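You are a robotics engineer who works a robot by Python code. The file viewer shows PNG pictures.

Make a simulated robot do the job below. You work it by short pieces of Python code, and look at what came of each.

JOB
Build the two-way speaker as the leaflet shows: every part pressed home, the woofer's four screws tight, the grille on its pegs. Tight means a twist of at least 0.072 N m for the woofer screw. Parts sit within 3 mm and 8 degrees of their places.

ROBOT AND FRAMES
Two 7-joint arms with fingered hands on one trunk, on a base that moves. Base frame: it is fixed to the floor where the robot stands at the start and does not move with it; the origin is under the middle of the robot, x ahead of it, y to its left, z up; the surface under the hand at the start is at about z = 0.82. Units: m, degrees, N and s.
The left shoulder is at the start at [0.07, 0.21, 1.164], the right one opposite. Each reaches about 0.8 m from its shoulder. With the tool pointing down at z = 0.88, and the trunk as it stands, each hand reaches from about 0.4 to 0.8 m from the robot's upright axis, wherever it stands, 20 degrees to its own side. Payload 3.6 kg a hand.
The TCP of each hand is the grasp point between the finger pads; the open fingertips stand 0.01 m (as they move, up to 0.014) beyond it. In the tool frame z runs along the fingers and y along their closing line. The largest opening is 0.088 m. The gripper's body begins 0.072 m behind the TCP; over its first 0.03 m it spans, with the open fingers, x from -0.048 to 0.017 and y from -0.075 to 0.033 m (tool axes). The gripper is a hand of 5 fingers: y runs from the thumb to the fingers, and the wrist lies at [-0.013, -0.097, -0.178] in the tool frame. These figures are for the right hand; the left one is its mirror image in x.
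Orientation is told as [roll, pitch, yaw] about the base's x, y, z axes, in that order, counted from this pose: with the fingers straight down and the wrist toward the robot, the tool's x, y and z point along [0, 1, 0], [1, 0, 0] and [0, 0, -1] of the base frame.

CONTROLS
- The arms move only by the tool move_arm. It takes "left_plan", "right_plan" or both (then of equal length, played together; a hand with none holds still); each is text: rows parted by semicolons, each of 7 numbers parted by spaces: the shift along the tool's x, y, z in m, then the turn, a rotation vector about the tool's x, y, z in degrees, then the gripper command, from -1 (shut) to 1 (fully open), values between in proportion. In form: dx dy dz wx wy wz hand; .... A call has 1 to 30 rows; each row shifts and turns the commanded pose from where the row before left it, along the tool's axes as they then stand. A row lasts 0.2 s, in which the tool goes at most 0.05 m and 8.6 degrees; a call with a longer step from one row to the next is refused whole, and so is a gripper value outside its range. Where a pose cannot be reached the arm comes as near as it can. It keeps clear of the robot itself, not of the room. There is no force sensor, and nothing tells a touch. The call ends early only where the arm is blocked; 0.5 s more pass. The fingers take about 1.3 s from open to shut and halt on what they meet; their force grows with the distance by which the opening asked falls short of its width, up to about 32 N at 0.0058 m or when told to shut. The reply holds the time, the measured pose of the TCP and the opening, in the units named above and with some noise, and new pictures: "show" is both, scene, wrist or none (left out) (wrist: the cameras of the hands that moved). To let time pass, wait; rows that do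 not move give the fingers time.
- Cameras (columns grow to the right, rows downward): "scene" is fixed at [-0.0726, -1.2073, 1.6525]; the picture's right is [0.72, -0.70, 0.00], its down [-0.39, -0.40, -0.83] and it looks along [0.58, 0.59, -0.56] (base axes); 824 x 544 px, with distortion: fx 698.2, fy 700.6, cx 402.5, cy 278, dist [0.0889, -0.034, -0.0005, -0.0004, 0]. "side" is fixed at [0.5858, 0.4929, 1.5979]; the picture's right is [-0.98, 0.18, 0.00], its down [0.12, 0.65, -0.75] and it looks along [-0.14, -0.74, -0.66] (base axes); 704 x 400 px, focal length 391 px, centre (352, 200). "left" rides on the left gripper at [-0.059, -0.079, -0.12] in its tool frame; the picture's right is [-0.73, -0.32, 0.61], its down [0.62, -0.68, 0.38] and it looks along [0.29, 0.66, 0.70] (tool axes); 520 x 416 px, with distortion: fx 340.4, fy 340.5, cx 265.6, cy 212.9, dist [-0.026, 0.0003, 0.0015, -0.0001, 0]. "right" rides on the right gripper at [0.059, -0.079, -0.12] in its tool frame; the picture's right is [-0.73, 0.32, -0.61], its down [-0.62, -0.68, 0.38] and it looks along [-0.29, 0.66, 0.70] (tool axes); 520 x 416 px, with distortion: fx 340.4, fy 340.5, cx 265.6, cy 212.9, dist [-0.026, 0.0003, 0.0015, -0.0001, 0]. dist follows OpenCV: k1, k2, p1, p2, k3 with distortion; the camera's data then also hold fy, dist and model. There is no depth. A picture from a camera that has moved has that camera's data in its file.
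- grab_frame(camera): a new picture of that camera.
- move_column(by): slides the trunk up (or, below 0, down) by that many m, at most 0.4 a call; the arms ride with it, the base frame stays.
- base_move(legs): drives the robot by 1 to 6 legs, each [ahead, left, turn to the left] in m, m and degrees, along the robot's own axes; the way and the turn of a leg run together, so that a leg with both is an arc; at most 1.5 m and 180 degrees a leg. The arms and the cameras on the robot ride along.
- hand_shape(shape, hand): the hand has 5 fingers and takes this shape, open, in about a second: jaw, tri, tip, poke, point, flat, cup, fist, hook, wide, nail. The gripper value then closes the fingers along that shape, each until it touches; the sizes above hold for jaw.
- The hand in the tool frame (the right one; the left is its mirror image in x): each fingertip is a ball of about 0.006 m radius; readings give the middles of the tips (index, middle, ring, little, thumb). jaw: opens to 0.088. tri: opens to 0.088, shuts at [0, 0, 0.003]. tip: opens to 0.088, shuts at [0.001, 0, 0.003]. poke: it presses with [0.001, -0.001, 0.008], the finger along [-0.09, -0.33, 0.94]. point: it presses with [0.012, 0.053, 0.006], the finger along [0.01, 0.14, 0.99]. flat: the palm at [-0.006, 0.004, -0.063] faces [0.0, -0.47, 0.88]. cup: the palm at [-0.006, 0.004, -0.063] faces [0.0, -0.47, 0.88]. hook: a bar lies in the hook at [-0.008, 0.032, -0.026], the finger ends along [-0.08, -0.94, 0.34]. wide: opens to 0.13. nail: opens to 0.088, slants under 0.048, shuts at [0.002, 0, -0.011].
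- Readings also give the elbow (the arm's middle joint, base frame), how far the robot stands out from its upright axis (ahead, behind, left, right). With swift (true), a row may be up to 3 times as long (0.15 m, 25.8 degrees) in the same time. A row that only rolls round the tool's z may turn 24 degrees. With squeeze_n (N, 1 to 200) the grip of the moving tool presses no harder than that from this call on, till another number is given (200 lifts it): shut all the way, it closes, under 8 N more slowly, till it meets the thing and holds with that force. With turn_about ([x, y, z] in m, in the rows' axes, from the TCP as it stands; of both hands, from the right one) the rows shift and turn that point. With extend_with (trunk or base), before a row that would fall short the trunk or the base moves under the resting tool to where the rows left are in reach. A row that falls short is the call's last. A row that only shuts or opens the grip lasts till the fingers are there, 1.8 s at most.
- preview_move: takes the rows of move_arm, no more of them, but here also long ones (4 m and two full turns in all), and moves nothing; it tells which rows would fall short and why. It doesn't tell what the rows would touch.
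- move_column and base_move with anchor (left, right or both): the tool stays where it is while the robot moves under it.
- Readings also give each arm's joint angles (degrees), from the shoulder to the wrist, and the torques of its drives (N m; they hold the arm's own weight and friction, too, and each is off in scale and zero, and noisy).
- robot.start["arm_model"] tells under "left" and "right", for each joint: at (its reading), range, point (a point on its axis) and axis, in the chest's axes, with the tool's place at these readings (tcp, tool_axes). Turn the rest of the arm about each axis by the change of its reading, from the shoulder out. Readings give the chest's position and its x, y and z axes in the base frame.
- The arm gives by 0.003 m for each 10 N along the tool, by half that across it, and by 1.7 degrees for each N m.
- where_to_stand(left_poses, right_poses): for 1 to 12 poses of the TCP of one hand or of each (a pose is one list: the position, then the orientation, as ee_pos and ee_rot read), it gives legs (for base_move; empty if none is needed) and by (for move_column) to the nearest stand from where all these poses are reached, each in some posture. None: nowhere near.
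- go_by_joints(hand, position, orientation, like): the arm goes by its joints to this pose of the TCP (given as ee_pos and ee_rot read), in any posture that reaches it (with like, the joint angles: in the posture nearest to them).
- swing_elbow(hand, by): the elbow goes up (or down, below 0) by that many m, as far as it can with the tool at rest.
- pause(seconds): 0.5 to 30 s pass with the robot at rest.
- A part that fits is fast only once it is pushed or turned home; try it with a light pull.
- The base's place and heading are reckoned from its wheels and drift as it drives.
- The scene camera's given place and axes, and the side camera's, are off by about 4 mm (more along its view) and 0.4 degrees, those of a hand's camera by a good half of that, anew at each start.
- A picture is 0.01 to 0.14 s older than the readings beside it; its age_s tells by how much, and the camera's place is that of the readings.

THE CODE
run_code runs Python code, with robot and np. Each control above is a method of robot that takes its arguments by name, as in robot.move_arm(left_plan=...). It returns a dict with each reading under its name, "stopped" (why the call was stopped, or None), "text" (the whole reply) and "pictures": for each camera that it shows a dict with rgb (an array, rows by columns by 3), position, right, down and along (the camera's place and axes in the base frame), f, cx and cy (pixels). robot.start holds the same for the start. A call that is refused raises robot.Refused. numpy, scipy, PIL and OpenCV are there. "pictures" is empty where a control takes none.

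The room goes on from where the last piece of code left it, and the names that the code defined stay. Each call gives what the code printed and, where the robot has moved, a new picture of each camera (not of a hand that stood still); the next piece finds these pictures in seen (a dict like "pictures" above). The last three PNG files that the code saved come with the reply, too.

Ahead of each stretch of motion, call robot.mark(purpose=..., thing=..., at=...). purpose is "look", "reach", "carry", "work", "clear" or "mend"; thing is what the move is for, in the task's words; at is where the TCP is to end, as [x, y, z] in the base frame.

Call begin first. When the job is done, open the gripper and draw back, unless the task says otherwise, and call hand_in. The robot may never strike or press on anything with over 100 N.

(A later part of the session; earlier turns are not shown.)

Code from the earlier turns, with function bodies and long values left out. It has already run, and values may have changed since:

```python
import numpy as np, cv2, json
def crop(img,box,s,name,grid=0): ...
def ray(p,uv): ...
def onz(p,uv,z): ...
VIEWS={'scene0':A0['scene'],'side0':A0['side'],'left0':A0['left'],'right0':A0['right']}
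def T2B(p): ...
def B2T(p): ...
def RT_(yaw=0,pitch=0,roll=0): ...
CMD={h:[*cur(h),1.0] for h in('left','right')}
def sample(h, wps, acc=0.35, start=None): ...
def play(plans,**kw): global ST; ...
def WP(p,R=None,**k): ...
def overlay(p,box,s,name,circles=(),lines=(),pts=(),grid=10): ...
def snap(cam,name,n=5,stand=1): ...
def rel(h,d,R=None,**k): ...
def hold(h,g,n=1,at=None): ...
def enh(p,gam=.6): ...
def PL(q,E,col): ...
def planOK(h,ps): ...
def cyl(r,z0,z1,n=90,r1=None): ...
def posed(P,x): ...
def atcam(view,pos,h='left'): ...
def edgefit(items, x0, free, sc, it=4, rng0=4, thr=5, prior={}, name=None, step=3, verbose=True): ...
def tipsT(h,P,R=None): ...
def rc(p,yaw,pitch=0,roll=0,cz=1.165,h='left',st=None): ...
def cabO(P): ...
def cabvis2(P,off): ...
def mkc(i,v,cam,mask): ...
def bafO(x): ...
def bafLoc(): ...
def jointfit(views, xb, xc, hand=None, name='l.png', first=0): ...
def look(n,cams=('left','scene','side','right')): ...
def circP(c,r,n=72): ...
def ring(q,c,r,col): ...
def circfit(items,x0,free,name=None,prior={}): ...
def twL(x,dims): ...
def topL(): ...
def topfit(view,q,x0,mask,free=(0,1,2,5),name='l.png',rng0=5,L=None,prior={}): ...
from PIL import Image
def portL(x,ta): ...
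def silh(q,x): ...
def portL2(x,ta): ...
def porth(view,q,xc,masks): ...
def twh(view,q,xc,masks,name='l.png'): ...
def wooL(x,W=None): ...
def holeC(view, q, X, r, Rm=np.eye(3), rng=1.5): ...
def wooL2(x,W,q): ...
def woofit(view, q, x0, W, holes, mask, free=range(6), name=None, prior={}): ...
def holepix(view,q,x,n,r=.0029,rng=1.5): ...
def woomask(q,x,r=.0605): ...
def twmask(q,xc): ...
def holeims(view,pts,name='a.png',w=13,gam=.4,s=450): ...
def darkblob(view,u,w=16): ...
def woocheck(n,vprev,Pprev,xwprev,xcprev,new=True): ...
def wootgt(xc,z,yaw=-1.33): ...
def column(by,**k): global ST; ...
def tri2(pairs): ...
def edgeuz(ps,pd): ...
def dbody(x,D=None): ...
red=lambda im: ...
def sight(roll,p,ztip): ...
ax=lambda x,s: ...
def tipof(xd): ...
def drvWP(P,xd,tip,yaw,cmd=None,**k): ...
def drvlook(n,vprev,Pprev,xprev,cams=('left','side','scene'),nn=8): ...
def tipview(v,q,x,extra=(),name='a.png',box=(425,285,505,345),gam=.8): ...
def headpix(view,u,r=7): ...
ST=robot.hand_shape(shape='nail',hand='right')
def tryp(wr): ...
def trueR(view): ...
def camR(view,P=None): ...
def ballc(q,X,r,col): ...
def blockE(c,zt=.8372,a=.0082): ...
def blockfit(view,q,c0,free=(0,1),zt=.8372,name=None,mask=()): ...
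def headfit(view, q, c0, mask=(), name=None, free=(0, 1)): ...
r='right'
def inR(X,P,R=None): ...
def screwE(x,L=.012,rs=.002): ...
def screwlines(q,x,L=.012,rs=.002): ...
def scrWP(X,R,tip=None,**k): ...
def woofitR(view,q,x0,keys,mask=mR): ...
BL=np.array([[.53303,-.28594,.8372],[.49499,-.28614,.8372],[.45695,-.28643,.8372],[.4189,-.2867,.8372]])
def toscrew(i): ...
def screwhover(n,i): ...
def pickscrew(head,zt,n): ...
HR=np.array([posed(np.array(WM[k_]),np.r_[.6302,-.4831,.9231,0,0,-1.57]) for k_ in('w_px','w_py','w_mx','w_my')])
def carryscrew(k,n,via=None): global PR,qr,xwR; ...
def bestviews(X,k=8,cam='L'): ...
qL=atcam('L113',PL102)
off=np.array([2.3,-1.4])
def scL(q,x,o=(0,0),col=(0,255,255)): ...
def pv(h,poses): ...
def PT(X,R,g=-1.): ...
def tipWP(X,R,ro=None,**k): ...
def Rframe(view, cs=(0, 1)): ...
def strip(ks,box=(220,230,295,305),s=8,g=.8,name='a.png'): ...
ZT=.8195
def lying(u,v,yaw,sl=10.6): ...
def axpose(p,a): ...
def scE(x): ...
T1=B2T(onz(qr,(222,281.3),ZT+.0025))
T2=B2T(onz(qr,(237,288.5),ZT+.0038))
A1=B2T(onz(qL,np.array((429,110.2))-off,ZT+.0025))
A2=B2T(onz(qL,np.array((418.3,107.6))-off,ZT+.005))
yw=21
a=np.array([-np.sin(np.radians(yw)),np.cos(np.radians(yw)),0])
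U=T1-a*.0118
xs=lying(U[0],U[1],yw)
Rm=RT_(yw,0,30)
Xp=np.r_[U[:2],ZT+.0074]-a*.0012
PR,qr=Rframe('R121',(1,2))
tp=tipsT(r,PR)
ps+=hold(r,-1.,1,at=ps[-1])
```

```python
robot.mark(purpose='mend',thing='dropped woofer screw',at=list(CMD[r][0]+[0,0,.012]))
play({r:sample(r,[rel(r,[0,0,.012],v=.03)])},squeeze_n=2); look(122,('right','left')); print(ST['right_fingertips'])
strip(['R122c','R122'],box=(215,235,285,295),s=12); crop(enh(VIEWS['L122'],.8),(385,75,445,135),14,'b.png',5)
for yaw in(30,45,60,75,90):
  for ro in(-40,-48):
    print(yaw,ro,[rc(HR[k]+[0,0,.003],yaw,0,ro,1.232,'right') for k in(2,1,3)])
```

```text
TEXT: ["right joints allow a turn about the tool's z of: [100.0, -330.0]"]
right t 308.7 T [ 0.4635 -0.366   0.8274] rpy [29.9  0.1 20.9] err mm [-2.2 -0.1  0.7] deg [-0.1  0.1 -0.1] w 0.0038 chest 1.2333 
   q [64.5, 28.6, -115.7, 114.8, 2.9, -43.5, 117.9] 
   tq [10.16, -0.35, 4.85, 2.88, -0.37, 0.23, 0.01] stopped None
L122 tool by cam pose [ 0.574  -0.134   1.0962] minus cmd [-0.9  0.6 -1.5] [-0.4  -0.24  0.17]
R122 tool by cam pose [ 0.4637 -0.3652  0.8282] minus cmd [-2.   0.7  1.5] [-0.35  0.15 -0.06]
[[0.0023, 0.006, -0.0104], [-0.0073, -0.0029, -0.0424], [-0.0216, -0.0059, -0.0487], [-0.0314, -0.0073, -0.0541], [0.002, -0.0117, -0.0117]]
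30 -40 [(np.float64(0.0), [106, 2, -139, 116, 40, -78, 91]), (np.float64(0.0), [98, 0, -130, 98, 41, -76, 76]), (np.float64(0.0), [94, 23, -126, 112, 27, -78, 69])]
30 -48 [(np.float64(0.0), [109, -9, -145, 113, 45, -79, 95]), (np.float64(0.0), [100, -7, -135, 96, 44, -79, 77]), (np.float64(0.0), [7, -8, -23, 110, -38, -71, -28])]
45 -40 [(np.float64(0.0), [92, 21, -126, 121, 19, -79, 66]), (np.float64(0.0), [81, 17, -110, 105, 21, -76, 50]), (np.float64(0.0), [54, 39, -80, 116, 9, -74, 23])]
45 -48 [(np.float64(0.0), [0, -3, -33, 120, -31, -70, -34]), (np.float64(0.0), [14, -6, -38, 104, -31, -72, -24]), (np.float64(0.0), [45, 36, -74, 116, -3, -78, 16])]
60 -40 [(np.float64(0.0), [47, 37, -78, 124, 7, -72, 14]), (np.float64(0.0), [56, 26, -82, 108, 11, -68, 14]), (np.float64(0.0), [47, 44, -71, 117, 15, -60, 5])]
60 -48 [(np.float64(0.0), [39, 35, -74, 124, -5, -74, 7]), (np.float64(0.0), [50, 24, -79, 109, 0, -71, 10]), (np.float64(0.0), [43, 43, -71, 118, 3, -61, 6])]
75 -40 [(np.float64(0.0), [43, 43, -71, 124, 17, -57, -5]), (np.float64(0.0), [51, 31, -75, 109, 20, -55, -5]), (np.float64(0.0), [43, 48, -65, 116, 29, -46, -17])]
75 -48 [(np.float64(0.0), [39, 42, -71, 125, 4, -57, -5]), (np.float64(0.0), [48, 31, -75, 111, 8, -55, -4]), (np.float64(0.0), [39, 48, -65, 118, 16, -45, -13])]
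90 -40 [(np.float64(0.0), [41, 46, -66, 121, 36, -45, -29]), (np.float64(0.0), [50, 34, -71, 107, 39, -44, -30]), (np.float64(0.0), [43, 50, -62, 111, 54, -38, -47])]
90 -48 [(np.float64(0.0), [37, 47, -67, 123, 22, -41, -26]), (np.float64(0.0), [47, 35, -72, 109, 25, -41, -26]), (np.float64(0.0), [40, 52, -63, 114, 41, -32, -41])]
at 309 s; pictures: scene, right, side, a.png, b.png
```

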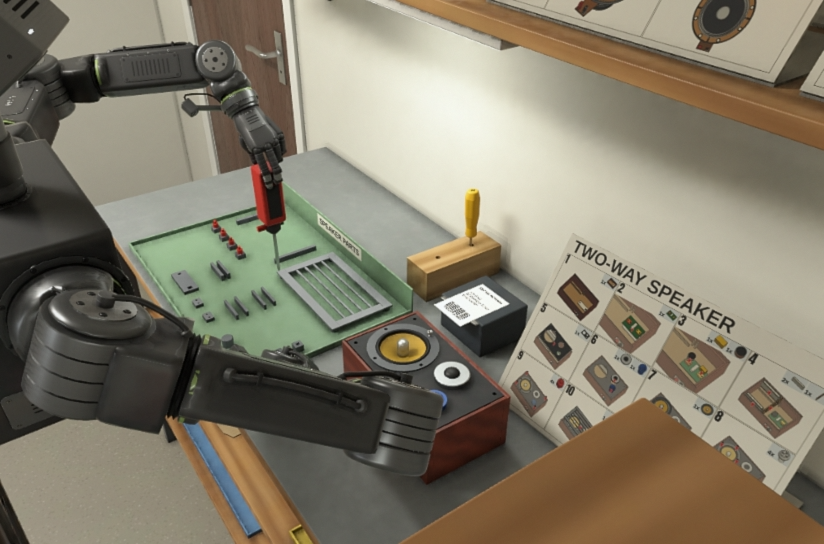

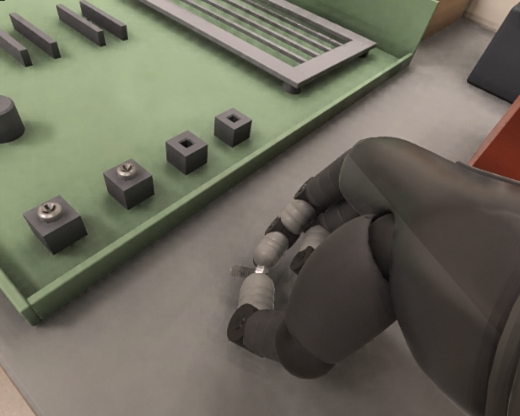

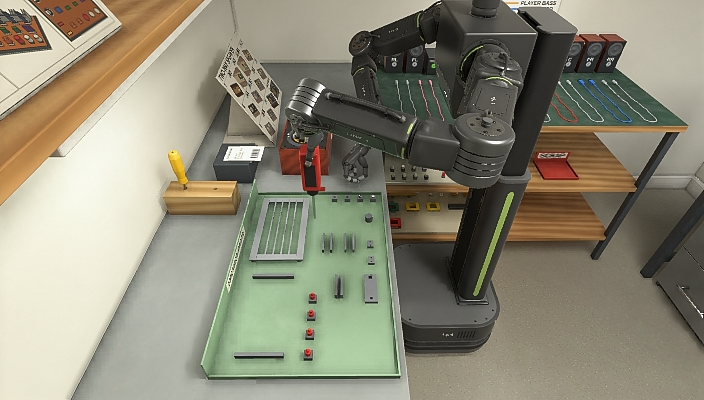

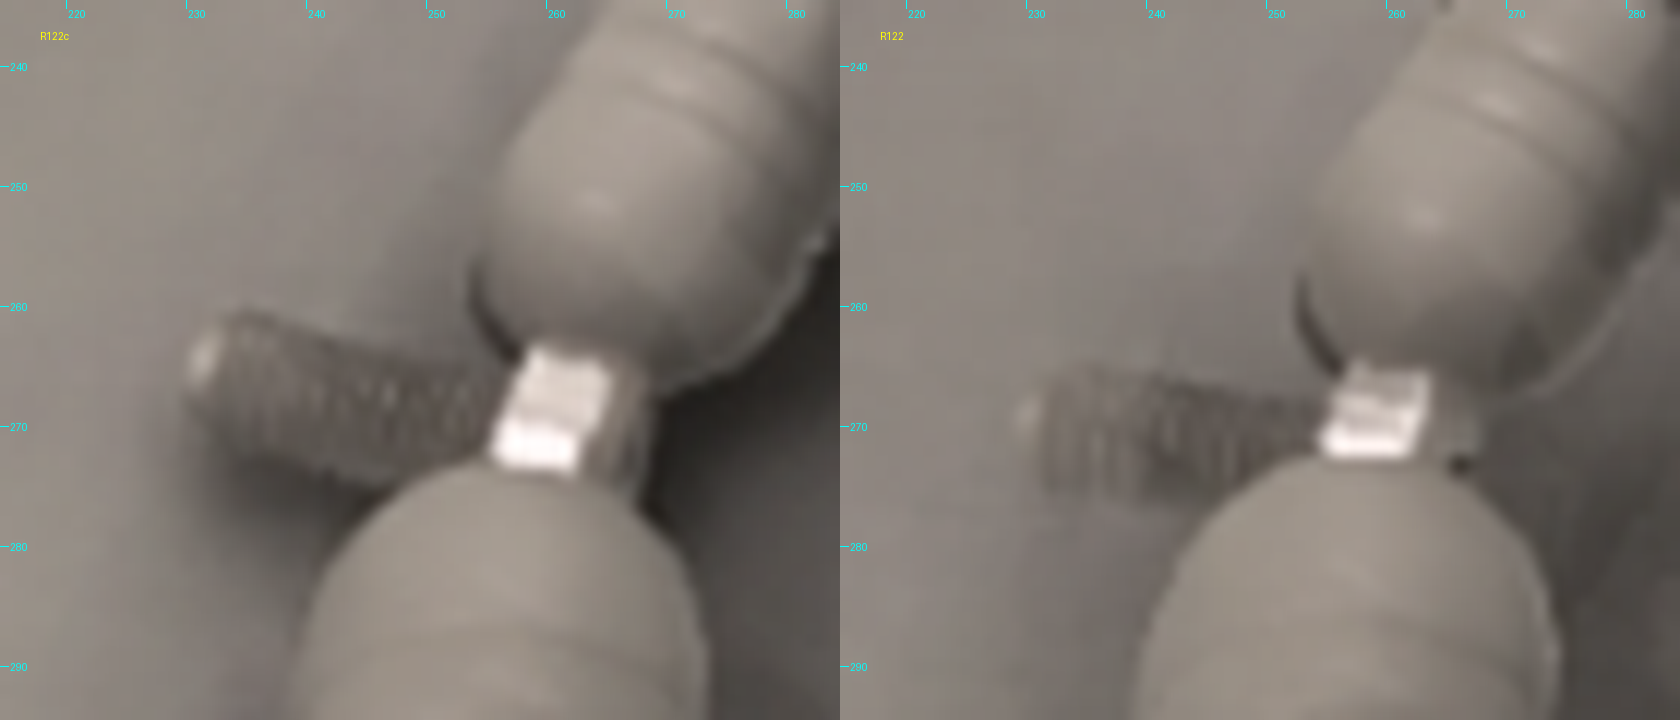

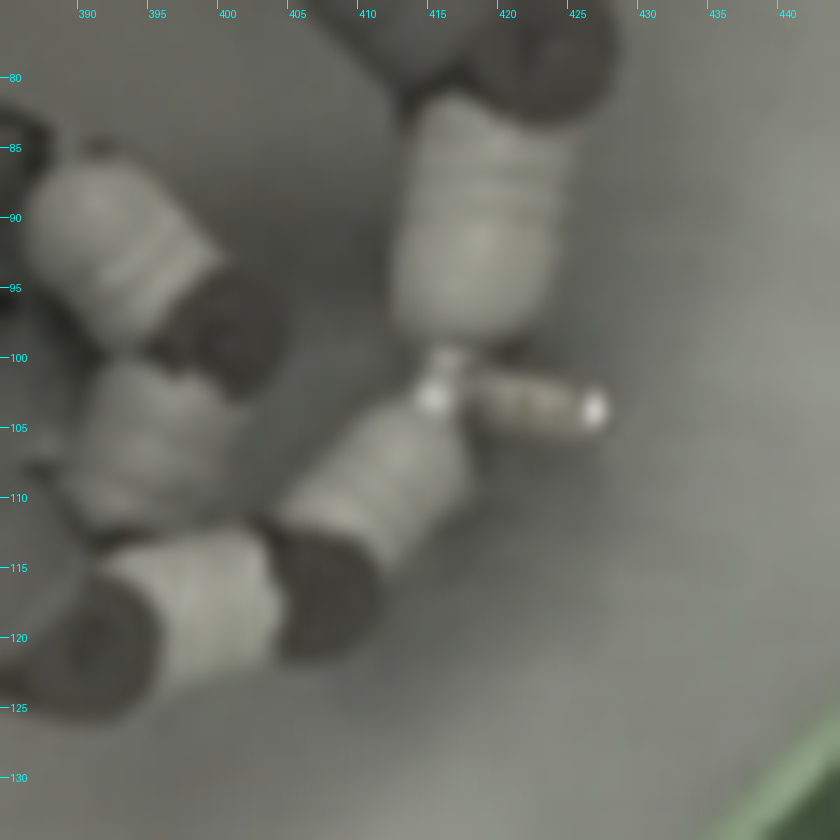

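```python
snap('right','R122b',n=10)
PR,qr=Rframe('R122',(1,2)); print(PR)
tR=(230.7,270.0); uR=(256.8,273.3)
print(tri2([(qr,tR),(qL,np.array((426.9,103.8))-off)]))
Xt=tri2([(qr,tR),(qL,np.array((426.9,103.8))-off)])[0]; print('tip in tool',inR(Xt,PR))
def rayplane(q,u,P,R,y):
    c,v=ray(q,u); v=v[0]; o=R.T@(c-T2B(P)); d=R.T@v; return o+d*(y-o[1])/d[1]
for y in(-.001,-.002,-.003): print(y,rayplane(qr,uR,PR,CMD[r][1],y)*1000,rayplane(qr,tR,PR,CMD[r][1],y)*1000)
im=np.hstack([cv2.resize(np.clip((VIEWS[k]['rgb'][250:290,220:275].astype(float)-50)*2.6,0,255).astype(np.uint8),None,fx=16,fy=16,interpolation=cv2.INTER_LANCZOS4) for k in('R122','R122b')]); Image.fromarray(im).save('a.png')
```

```text
R122b tool by cam pose [ 0.4637 -0.3652  0.8282] minus cmd [-2.   0.7  1.5] [-0.35  0.15 -0.06]
edgefit [ 495.11 -286.77] n 80 med 0.11 sd [0.19 0.2 ]
edgefit [ 456.92 -287.12] n 79 med 0.11 sd [0.14 0.18]
[ 0.4635 -0.3649  0.8278]
(array([ 0.4566, -0.3575,  0.8316]), [array([-0.4,  0.2]), array([-0.1,  0.1])])
tip in tool [10.0922 -3.8024  1.456 ]
-0.001 [ 0.8643 -1.     -4.892 ] [ 8.3039 -1.      5.7089]
-0.002 [ 1.5936 -2.     -6.3728] [ 8.9374 -2.      4.0916]
-0.003 [ 2.323  -3.     -7.8536] [ 9.571  -3.      2.4743]
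at 309 s; pictures: a.png
```

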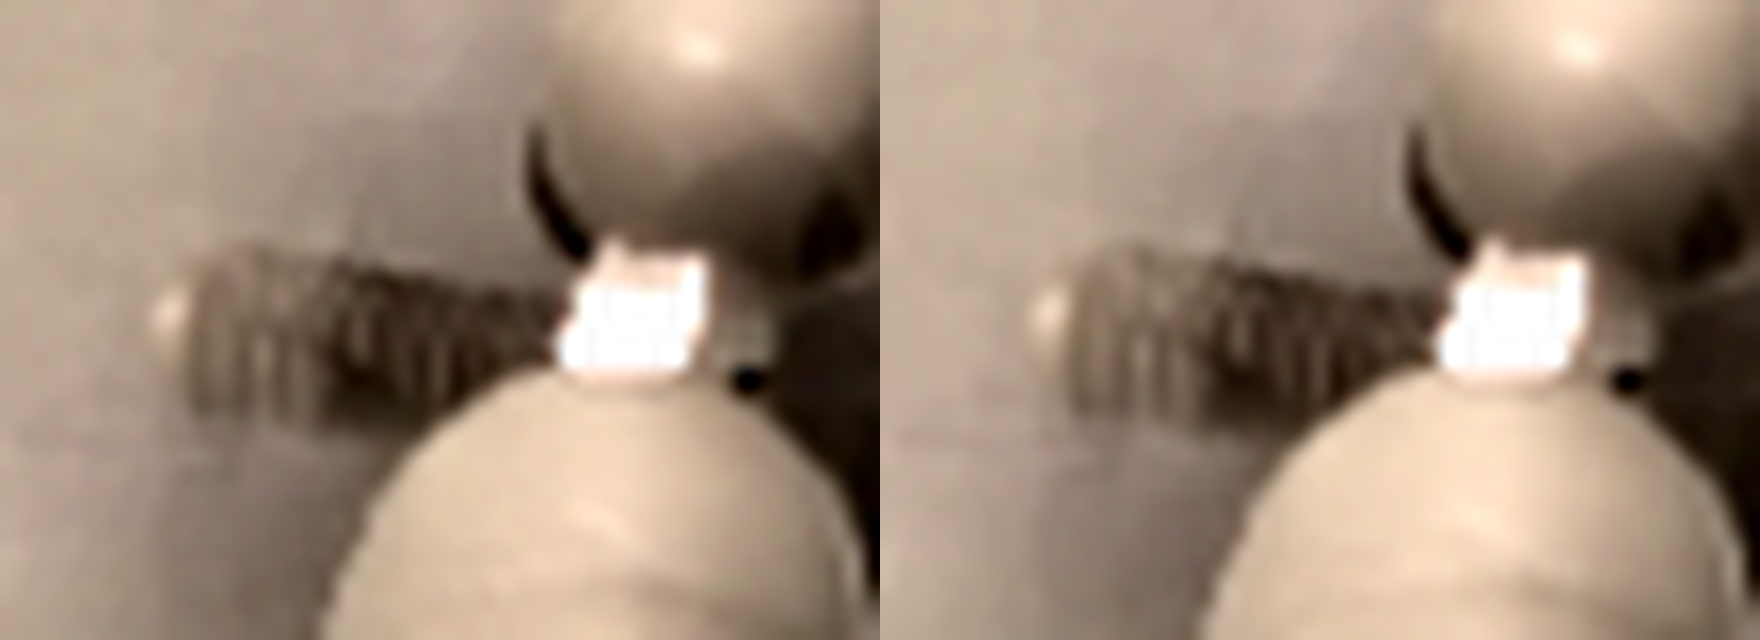

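```python
Ri=RT_(62,0,-40)
robot.mark(purpose='carry',thing='woofer screw',at=list(tipWP(HR[2]+[0,0,.018],Ri)['p']))
ps=sample(r,[tipWP([.50,-.405,.853],Ri,w=40)],acc=.3); print(len(ps))
if planOK(r,ps): play({r:ps},squeeze_n=2)
look(123,('right','left')); print(ST['right_fingertips'])
strip(['R122','R123'],box=(215,240,285,300),s=12,g=.7); crop(enh(VIEWS['L123'],.8),(325,65,425,165),10,'b.png',5)
```

```text
14
TEXT: ["right joints allow a turn about the tool's z of: [0.0, -70.0]"]
right t 312.1 T [ 0.5084 -0.41    0.8462] rpy [-40.2   0.2  62.1] err mm [-1.6  0.2  1.4] deg [-0.3 -0.1  0.1] w 0.0021 chest 1.23 
   q [74.1, 13.9, -126.2, 117.7, 1.4, -79.6, 59.3] 
   tq [10.24, -1.01, 4.26, 2.09, -0.44, -0.22, 0.02] stopped None
L123 tool by cam pose [ 0.574  -0.1341  1.0961] minus cmd [-0.9  0.5 -1.5] [-0.4  -0.21  0.18]
R123 tool by cam pose [ 0.5083 -0.4087  0.8458] minus cmd [-1.7  1.5  0.9] [-0.27 -0.17  0.06]
[[0.0032, 0.0047, -0.0099], [-0.0067, -0.0029, -0.0433], [-0.0202, -0.0052, -0.0501], [-0.0304, -0.0058, -0.0547], [0.002, -0.0117, -0.0117]]
at 312 s; pictures: scene, right, side, a.png, b.png
```

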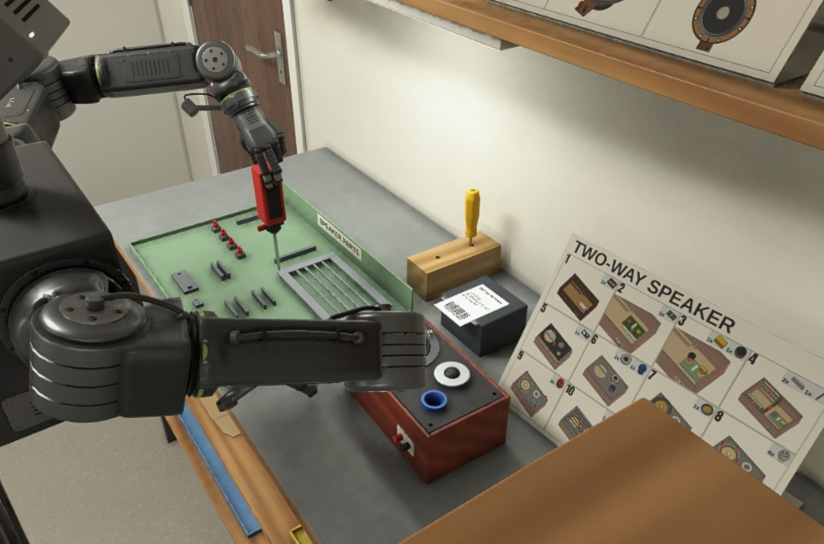

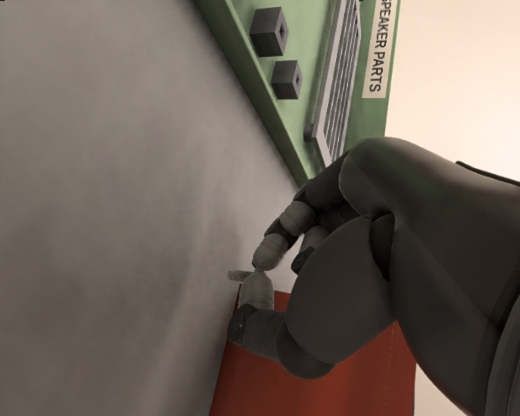

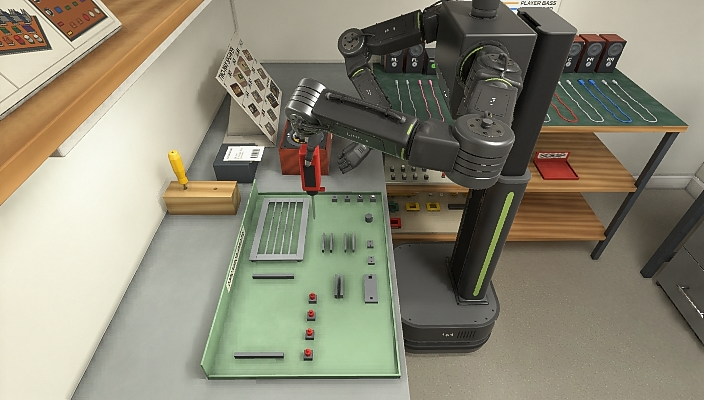

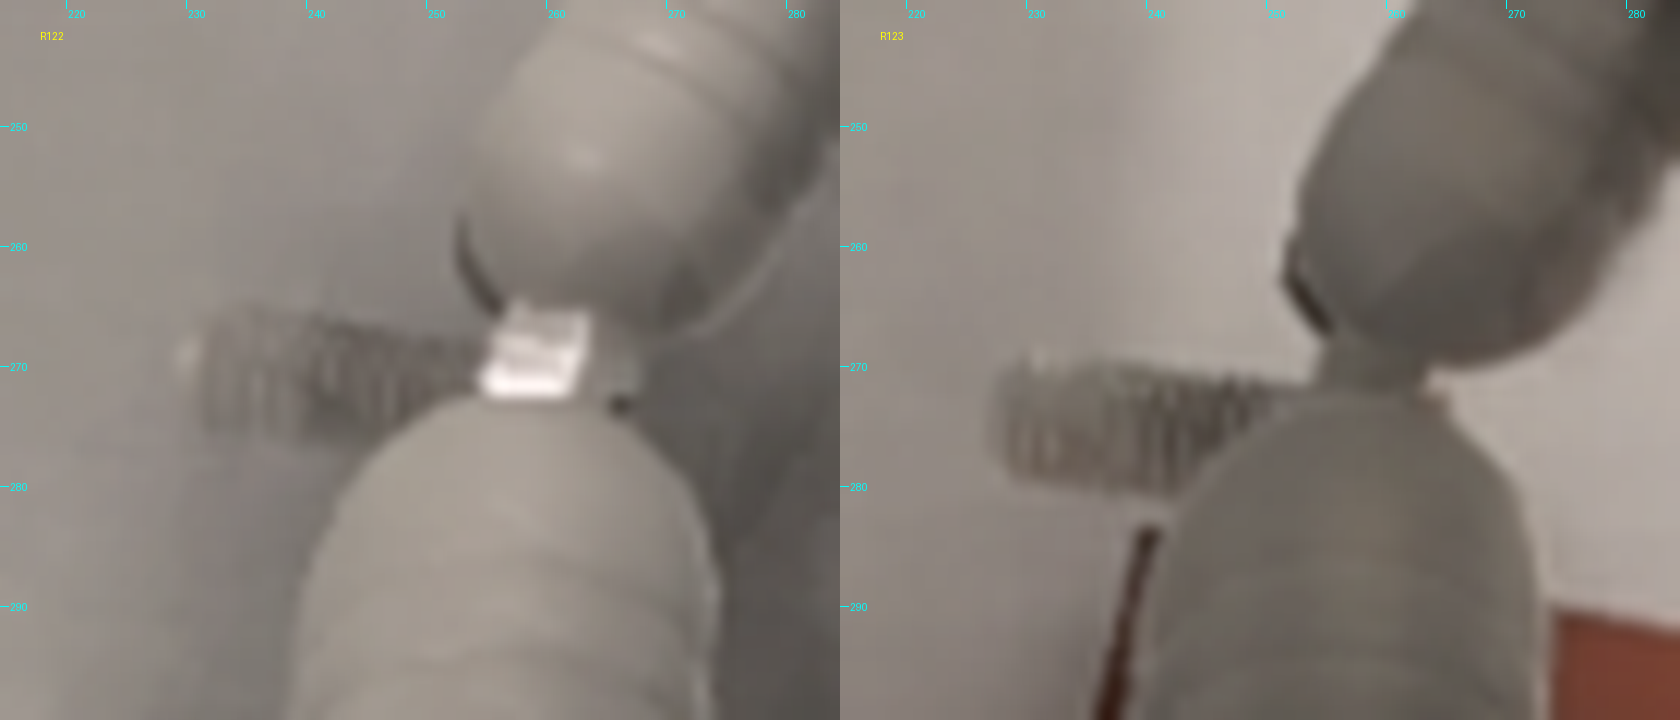

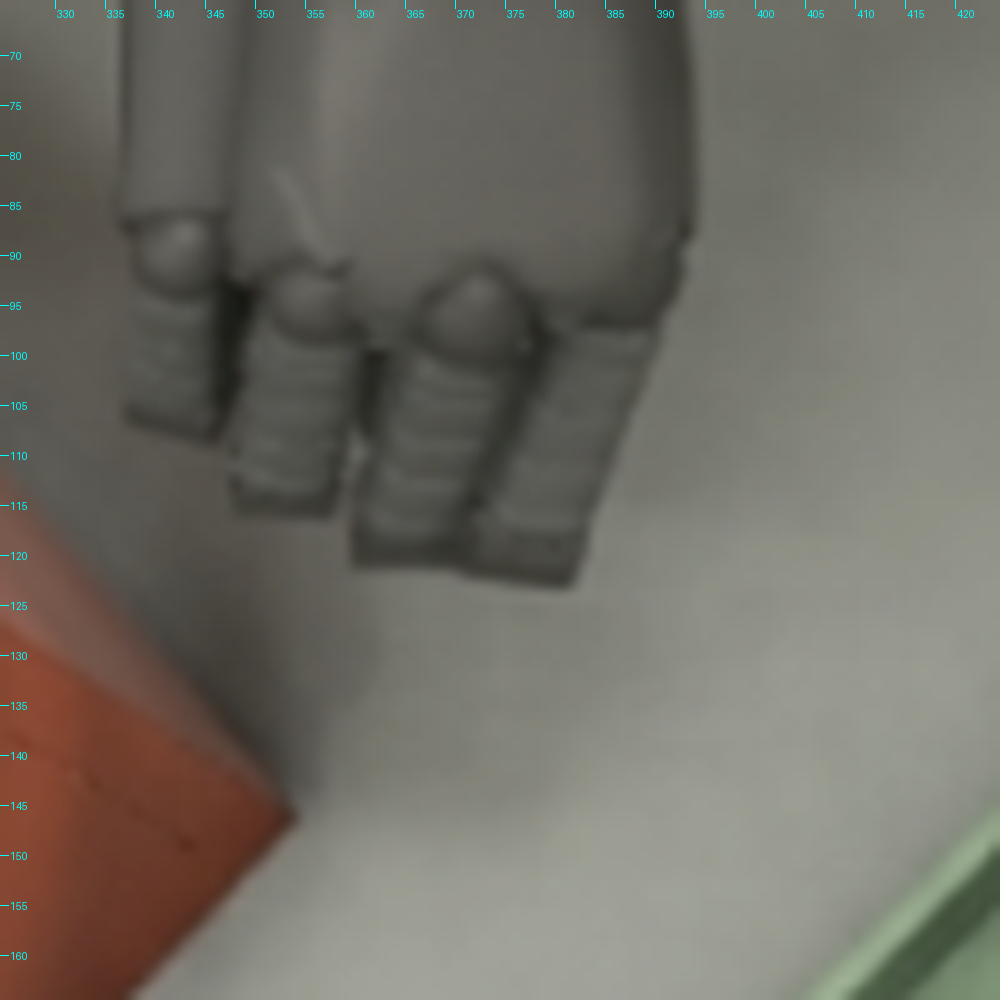

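```python
PR,qr=camR('R123'); R_=CMD[r][1]
Uu=rayplane(qr,(254.3,277),PR,R_,-.0033); Tt=rayplane(qr,(226.8,274.6),PR,R_,-.0045); print(Uu*1000,Tt*1000,np.linalg.norm(Tt-Uu))
ax_=(Tt-Uu)/np.linalg.norm(Tt-Uu); print('axis world',B2T(R_@ax_))
RO2=np.array([-.0017,.0010,.0012])
def ptWP(X,R,pt,**k): return WP(np.array(X)-B2T(R@pt)-RO2,R,**k)
Tt2=Tt+np.array([-.0003,-.0003,.0009])
for i in(1,0):
  for yaw in(62,70,80):
    for ro in (-40,-37):
      Rj=RT_(yaw,0,ro); print(i,yaw,ro,np.round(B2T(Rj@ax_),2),pv(r,[(ptWP(BL[i]+[0,0,.004],Rj,Tt2)['p'],Rj,-1.),(ptWP(BL[i]+[0,0,-.007],Rj,Tt2)['p'],Rj,-1.)]))
```

```text
[ 1.2949 -3.3    -4.9249] [ 9.2881 -4.5     4.9946] 0.012795573617481477
axis world [-0.0266 -0.0921 -0.9954]
1 62 -40 [-0.03 -0.09 -1.  ] OK
1 62 -37 [-0.07 -0.07 -1.  ] OK
1 70 -40 [-0.01 -0.09 -1.  ] OK
1 70 -37 [-0.06 -0.08 -1.  ] OK
1 80 -40 [ 0.  -0.1 -1. ] OK
1 80 -37 [-0.05 -0.09 -1.  ] OK
0 62 -40 [-0.03 -0.09 -1.  ] OK
0 62 -37 [-0.07 -0.07 -1.  ] OK
0 70 -40 [-0.01 -0.09 -1.  ] OK
0 70 -37 [-0.06 -0.08 -1.  ] OK
0 80 -40 [ 0.  -0.1 -1. ] OK
0 80 -37 [-0.05 -0.09 -1.  ] OK
at 312 s; pictures: scene, side
```

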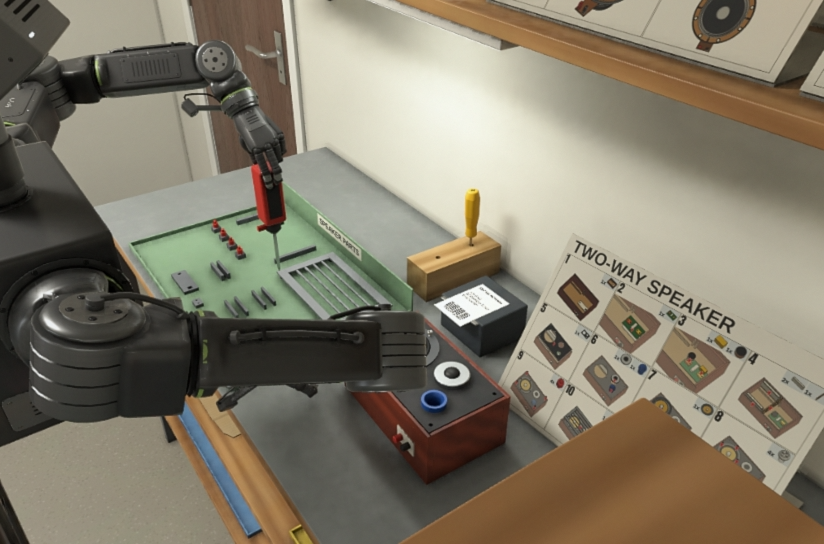

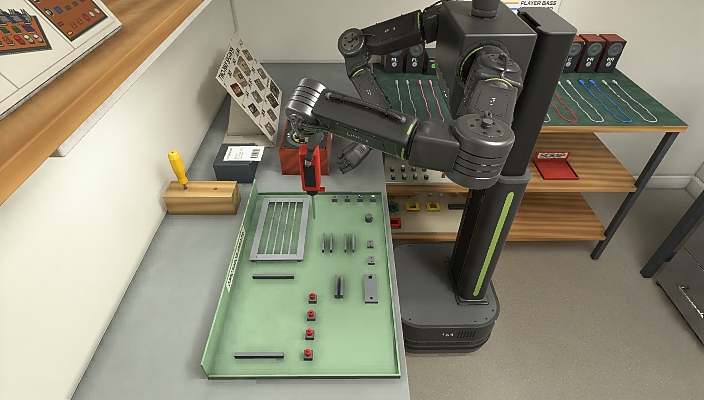

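```python
Rj=RT_(68,-3,-39); print(B2T(Rj@ax_))
robot.mark(purpose='mend',thing='dropped woofer screw',at=list(ptWP(BL[1]+[0,0,-.007],Rj,Tt2)['p']))
ps=sample(r,[ptWP([.497,-.335,.8445],Rj,Tt2,b=.03),ptWP(BL[1]+[0,0,.0035],Rj,Tt2)],acc=.35); print(len(ps))
if planOK(r,ps): play({r:ps},squeeze_n=1)
look(124,('right','left','side')); print(ST['right_fingertips'])
PR,qr=camR('R124'); R_=CMD[r][1]
overlay(enh(VIEWS['R124'],.7),(185,235,285,315),12,'a.png',lines=PL(qr,blockE(BL[1]),(255,255,0))+PL(qr,blockE(BL[1],a=.003)[:4],(255,0,0)),grid=5)
crop(enh(VIEWS['L124'],.8),(395,110,495,210),10,'b.png',5); crop(enh(VIEWS['R124'],.7),(0,0,520,416),2.4,'c.png')
```

```text
[-0.0133 -0.0394 -0.9991]
7
TEXT: ["right joints allow a turn about the tool's z of: [10.0, -110.0]"]
right t 313.9 T [ 0.4979 -0.2845  0.8509] rpy [-39.2  -2.9  67.9] err mm [-3.5 -0.1  0.9] deg [-0.2 -0.1 -0.1] w 0.0023 chest 1.2308 
   q [62.1, 0.9, -112.7, 102.4, 0.8, -76.1, 45.9] 
   tq [9.67, -2.95, 5.18, 2.73, -0.67, 0.04, 0.08] stopped None
L124 tool by cam pose [ 0.5741 -0.134   1.096 ] minus cmd [-0.8  0.6 -1.6] [-0.39 -0.23  0.16]
R124 tool by cam pose [ 0.499  -0.2831  0.8513] minus cmd [-2.4  1.3  1.4] [-0.09 -0.4  -0.02]
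[[0.0032, 0.0047, -0.0099], [-0.0073, -0.003, -0.0415], [-0.0204, -0.0056, -0.0491], [-0.0315, -0.007, -0.0522], [0.002, -0.0119, -0.0105]]
at 314 s; pictures: scene, right, side, a.png, b.png, c.png
```

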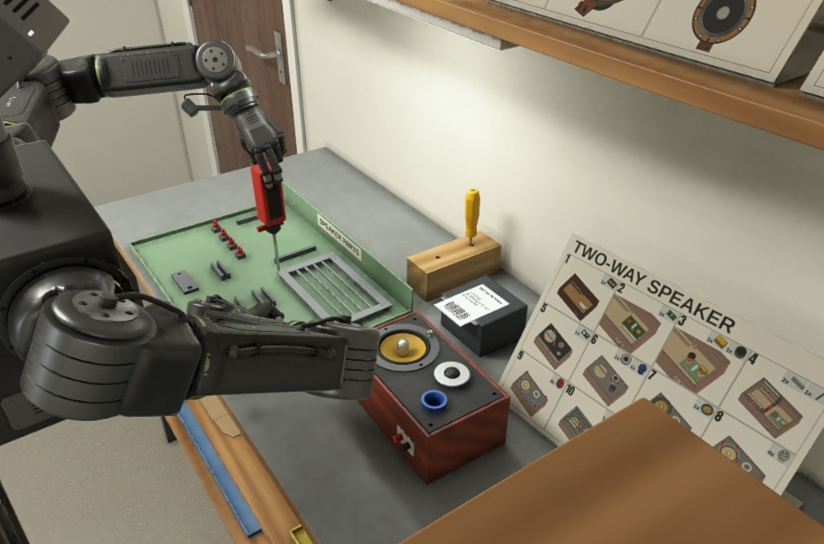

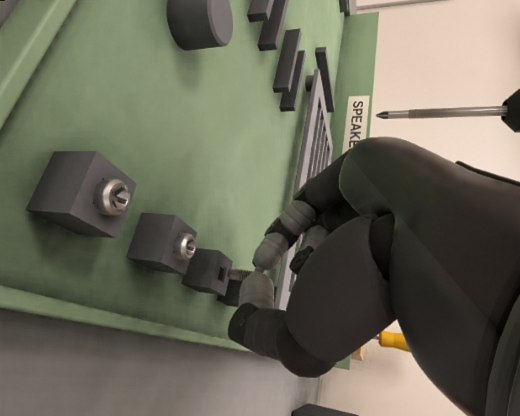

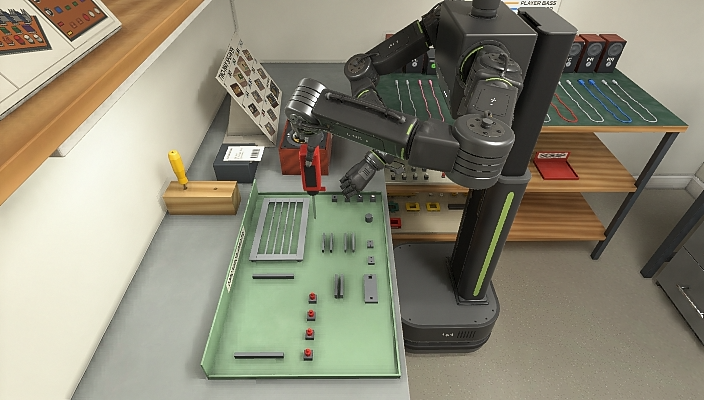

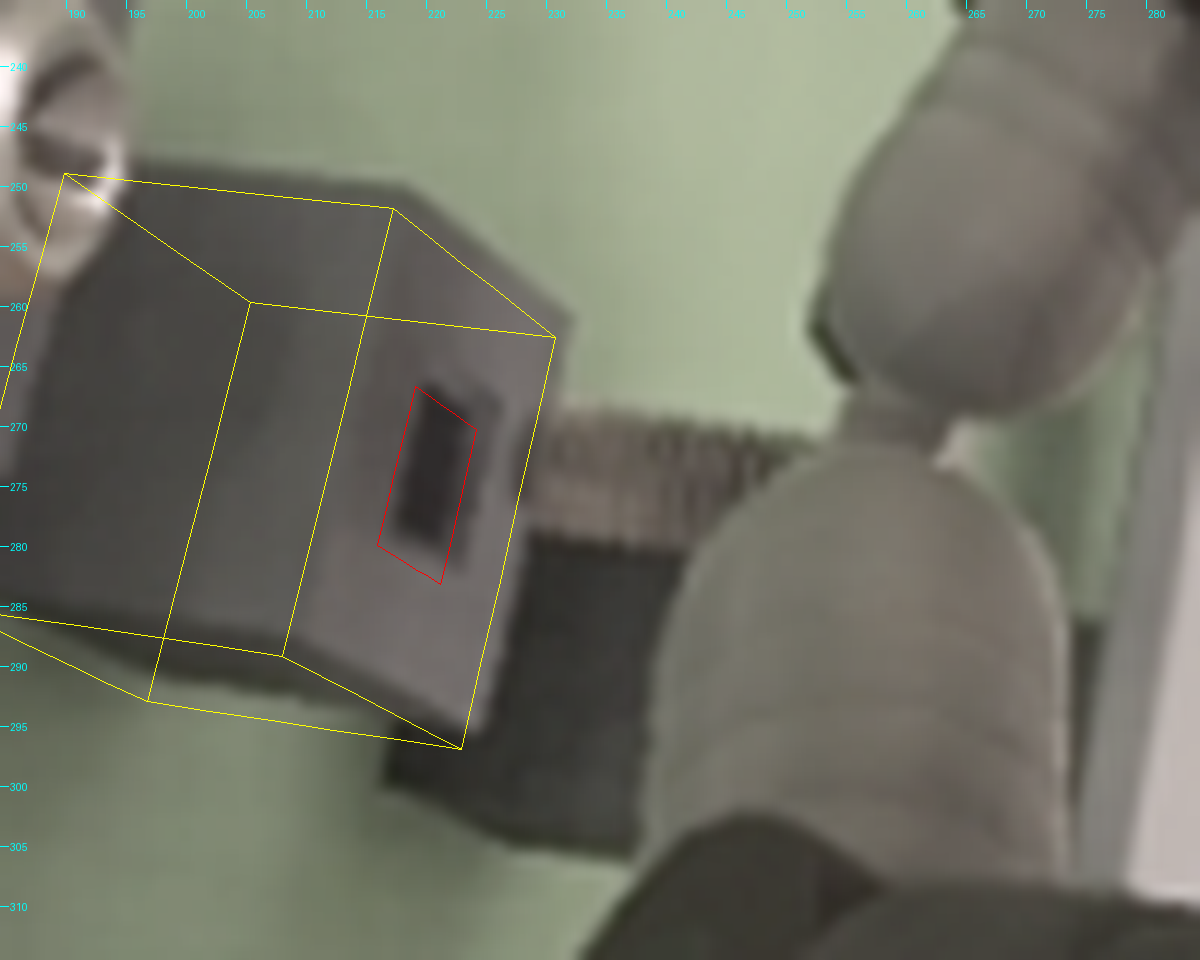

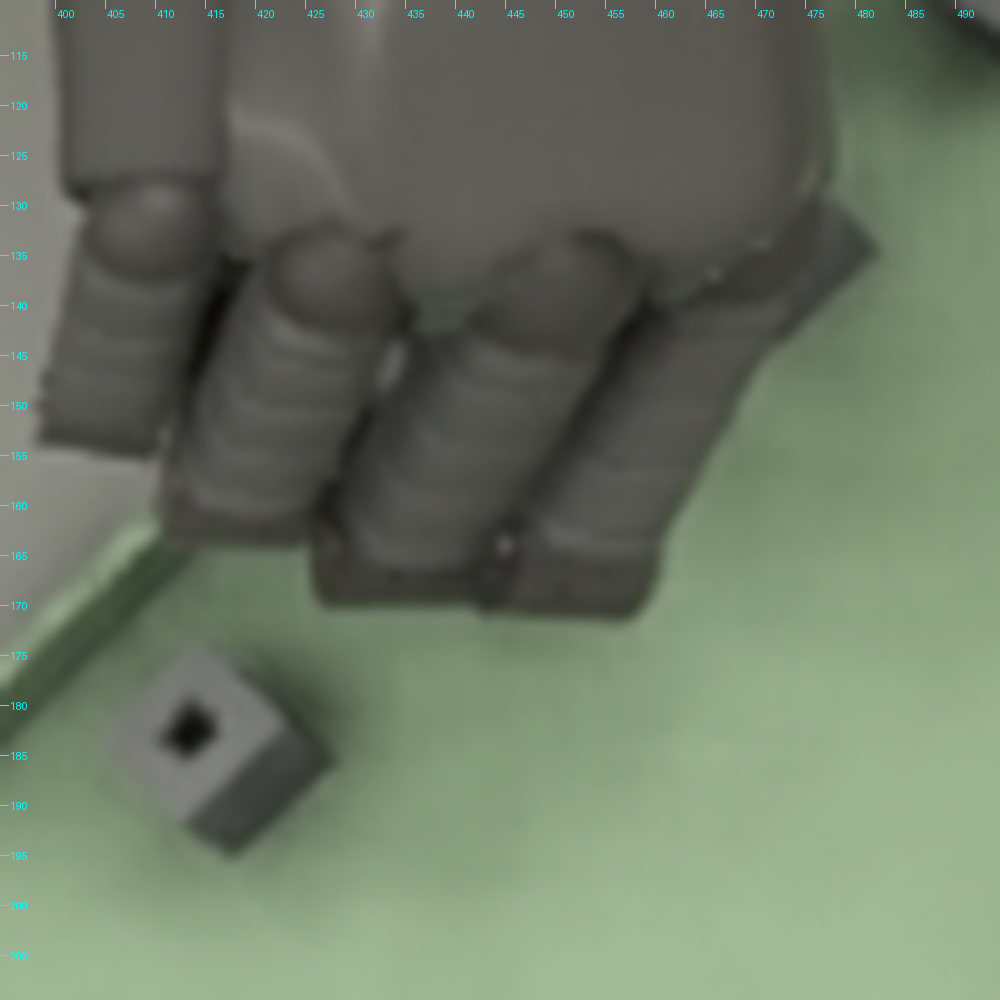

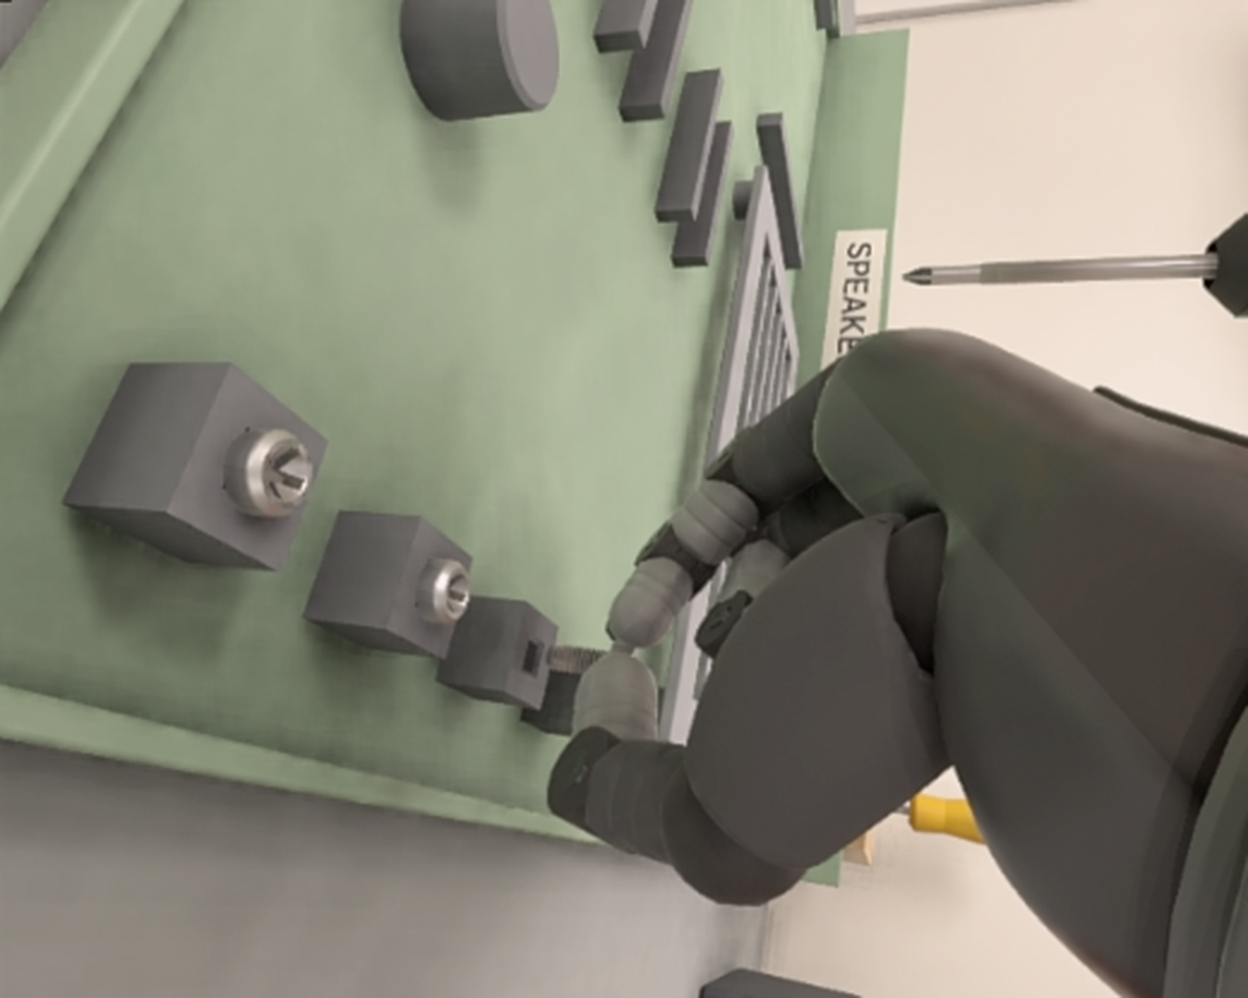

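```python
def blkE(c,a=.0082,zt=.8372,zb=.8235):
    E=blockE(c,zt,a); return [E[0],E[1],E[2],E[3],E[8],E[11],E[7]]
def LB(x): return np.array([e+x[:3] for i in(1,2,3) for e in blkE(BL[i])])
masks=[np.array([(224,264),(290,264),(290,330),(238,330),(238,282),(224,282)],float),np.array([(172,230),(197,230),(197,262),(172,262)],float),np.array([(92,176),(132,176),(132,218),(92,218)],float)]
xo=edgefit([dict(view='R124',cam=qr,lines=LB,ds=.0008,mask=masks)],np.zeros(3),(0,1,2),[.001]*3,rng0=4,thr=3,name='a.png')
PRb=PR-xo; qb=atcam('R124',PRb,'right')
Uu=rayplane(qb,(254.4,276.5),PRb,R_,-.0033); Tt=rayplane(qb,(227,273.9),PRb,R_,-.0045)
for y in(-.0035,-.0045,-.0055):
    T_=rayplane(qb,(227,273.9),PRb,R_,y); print(y,(B2T(T2B(PRb)+R_@T_)-BL[1])*1000)
```

```text
edgefit [-1.16  0.64  1.29] n 331 med 0.2 sd [0.18 0.09 0.21]
-0.0035 [0.5991 0.1296 2.1009]
-0.0045 [-1.2364 -0.2565  2.9433]
-0.0055 [-3.0719 -0.6425  3.7857]
at 314 s; pictures: a.png
```

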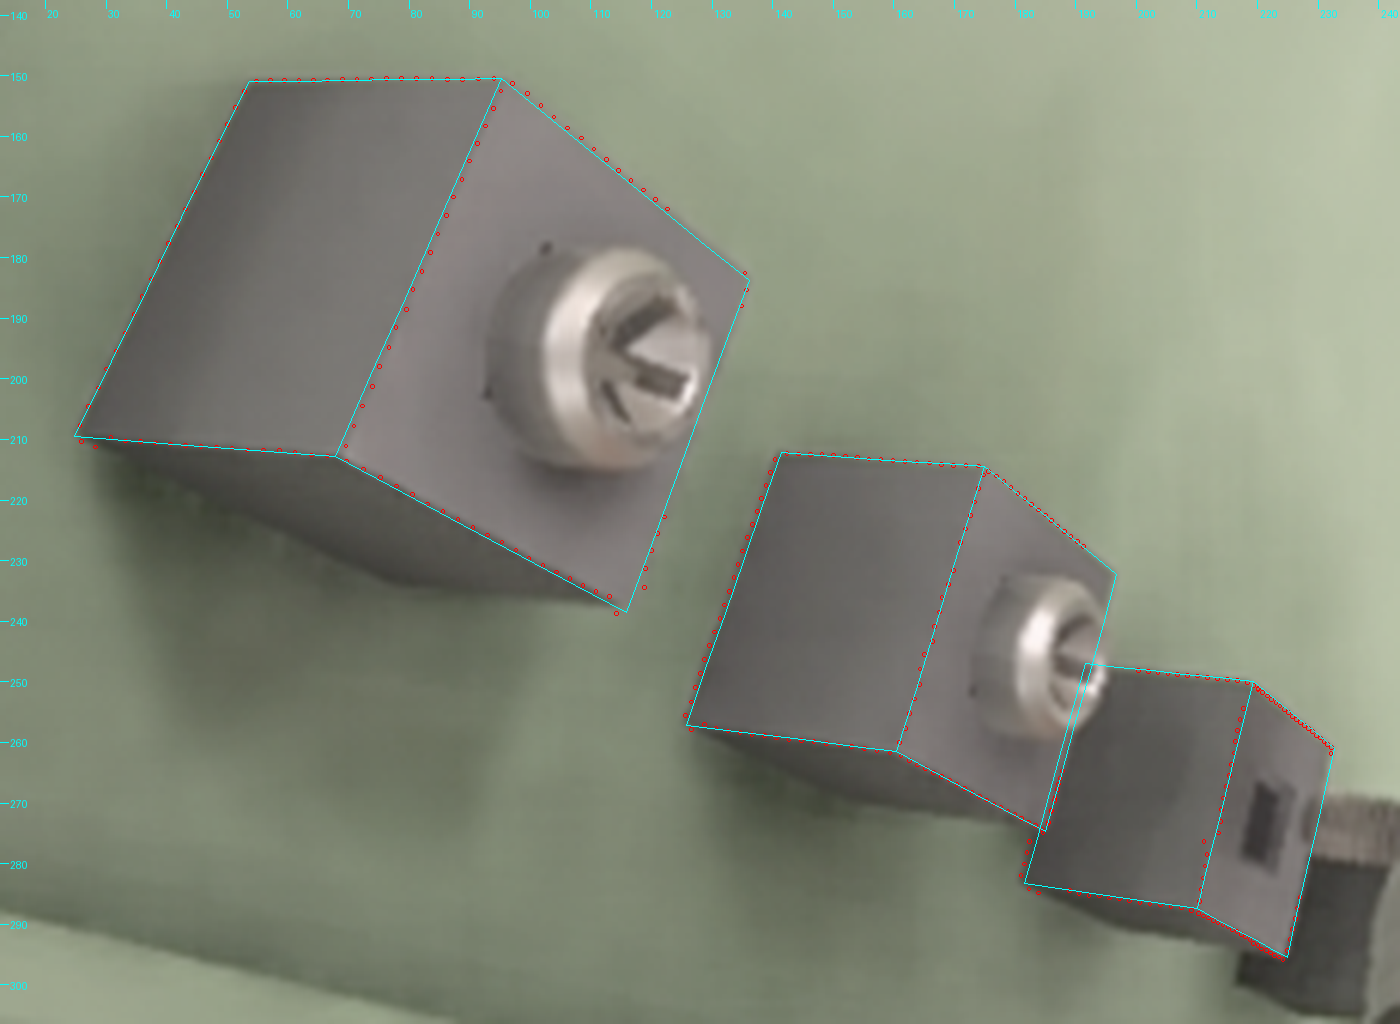

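```python
ps=sample(r,[rel(r,[.0013,.0003,-.0012],v=.015,b=.0006),rel(r,[.0013,.0003,-.0052],v=.015)])
play({r:ps},squeeze_n=1); look(125,('right',)); print(ST['right_fingertips'])
strip(['R124','R125'],box=(200,245,275,305),s=12,g=.6)
PR,qr=camR('R125'); xo=edgefit([dict(view='R125',cam=qr,lines=LB,ds=.0008,mask=[m+[6,0] for m in masks])],np.zeros(3),(0,1,2),[.001]*3,rng0=4,thr=3); print((PR-xo-PRb)*1000)
```

```text
TEXT: ["right joints allow a turn about the tool's z of: [10.0, -110.0]"]
right t 315.0 T [ 0.5005 -0.2841  0.8464] rpy [-39.3  -3.1  68.1] err mm [-2.1 -0.   1.6] deg [-0.  -0.3  0.1] w 0.0023 chest 1.2308 
   q [61.6, 0.8, -112.9, 101.4, 0.1, -75.3, 46.1] 
   tq [9.58, -2.42, 4.91, 2.71, -0.66, 0.05, 0.08] stopped None
R125 tool by cam pose [ 0.4998 -0.2836  0.8464] minus cmd [-2.8  0.5  1.6] [-0.18 -0.39  0.08]
[[0.0032, 0.0047, -0.0099], [-0.0073, -0.003, -0.0415], [-0.0204, -0.0056, -0.0491], [-0.0315, -0.007, -0.0522], [0.002, -0.0119, -0.0105]]
edgefit [-0.61  0.17  1.79] n 340 med 0.29 sd [0.17 0.09 0.19]
[ 1.2292  0.3693 -5.2424]
at 315 s; pictures: scene, right, side, a.png
```

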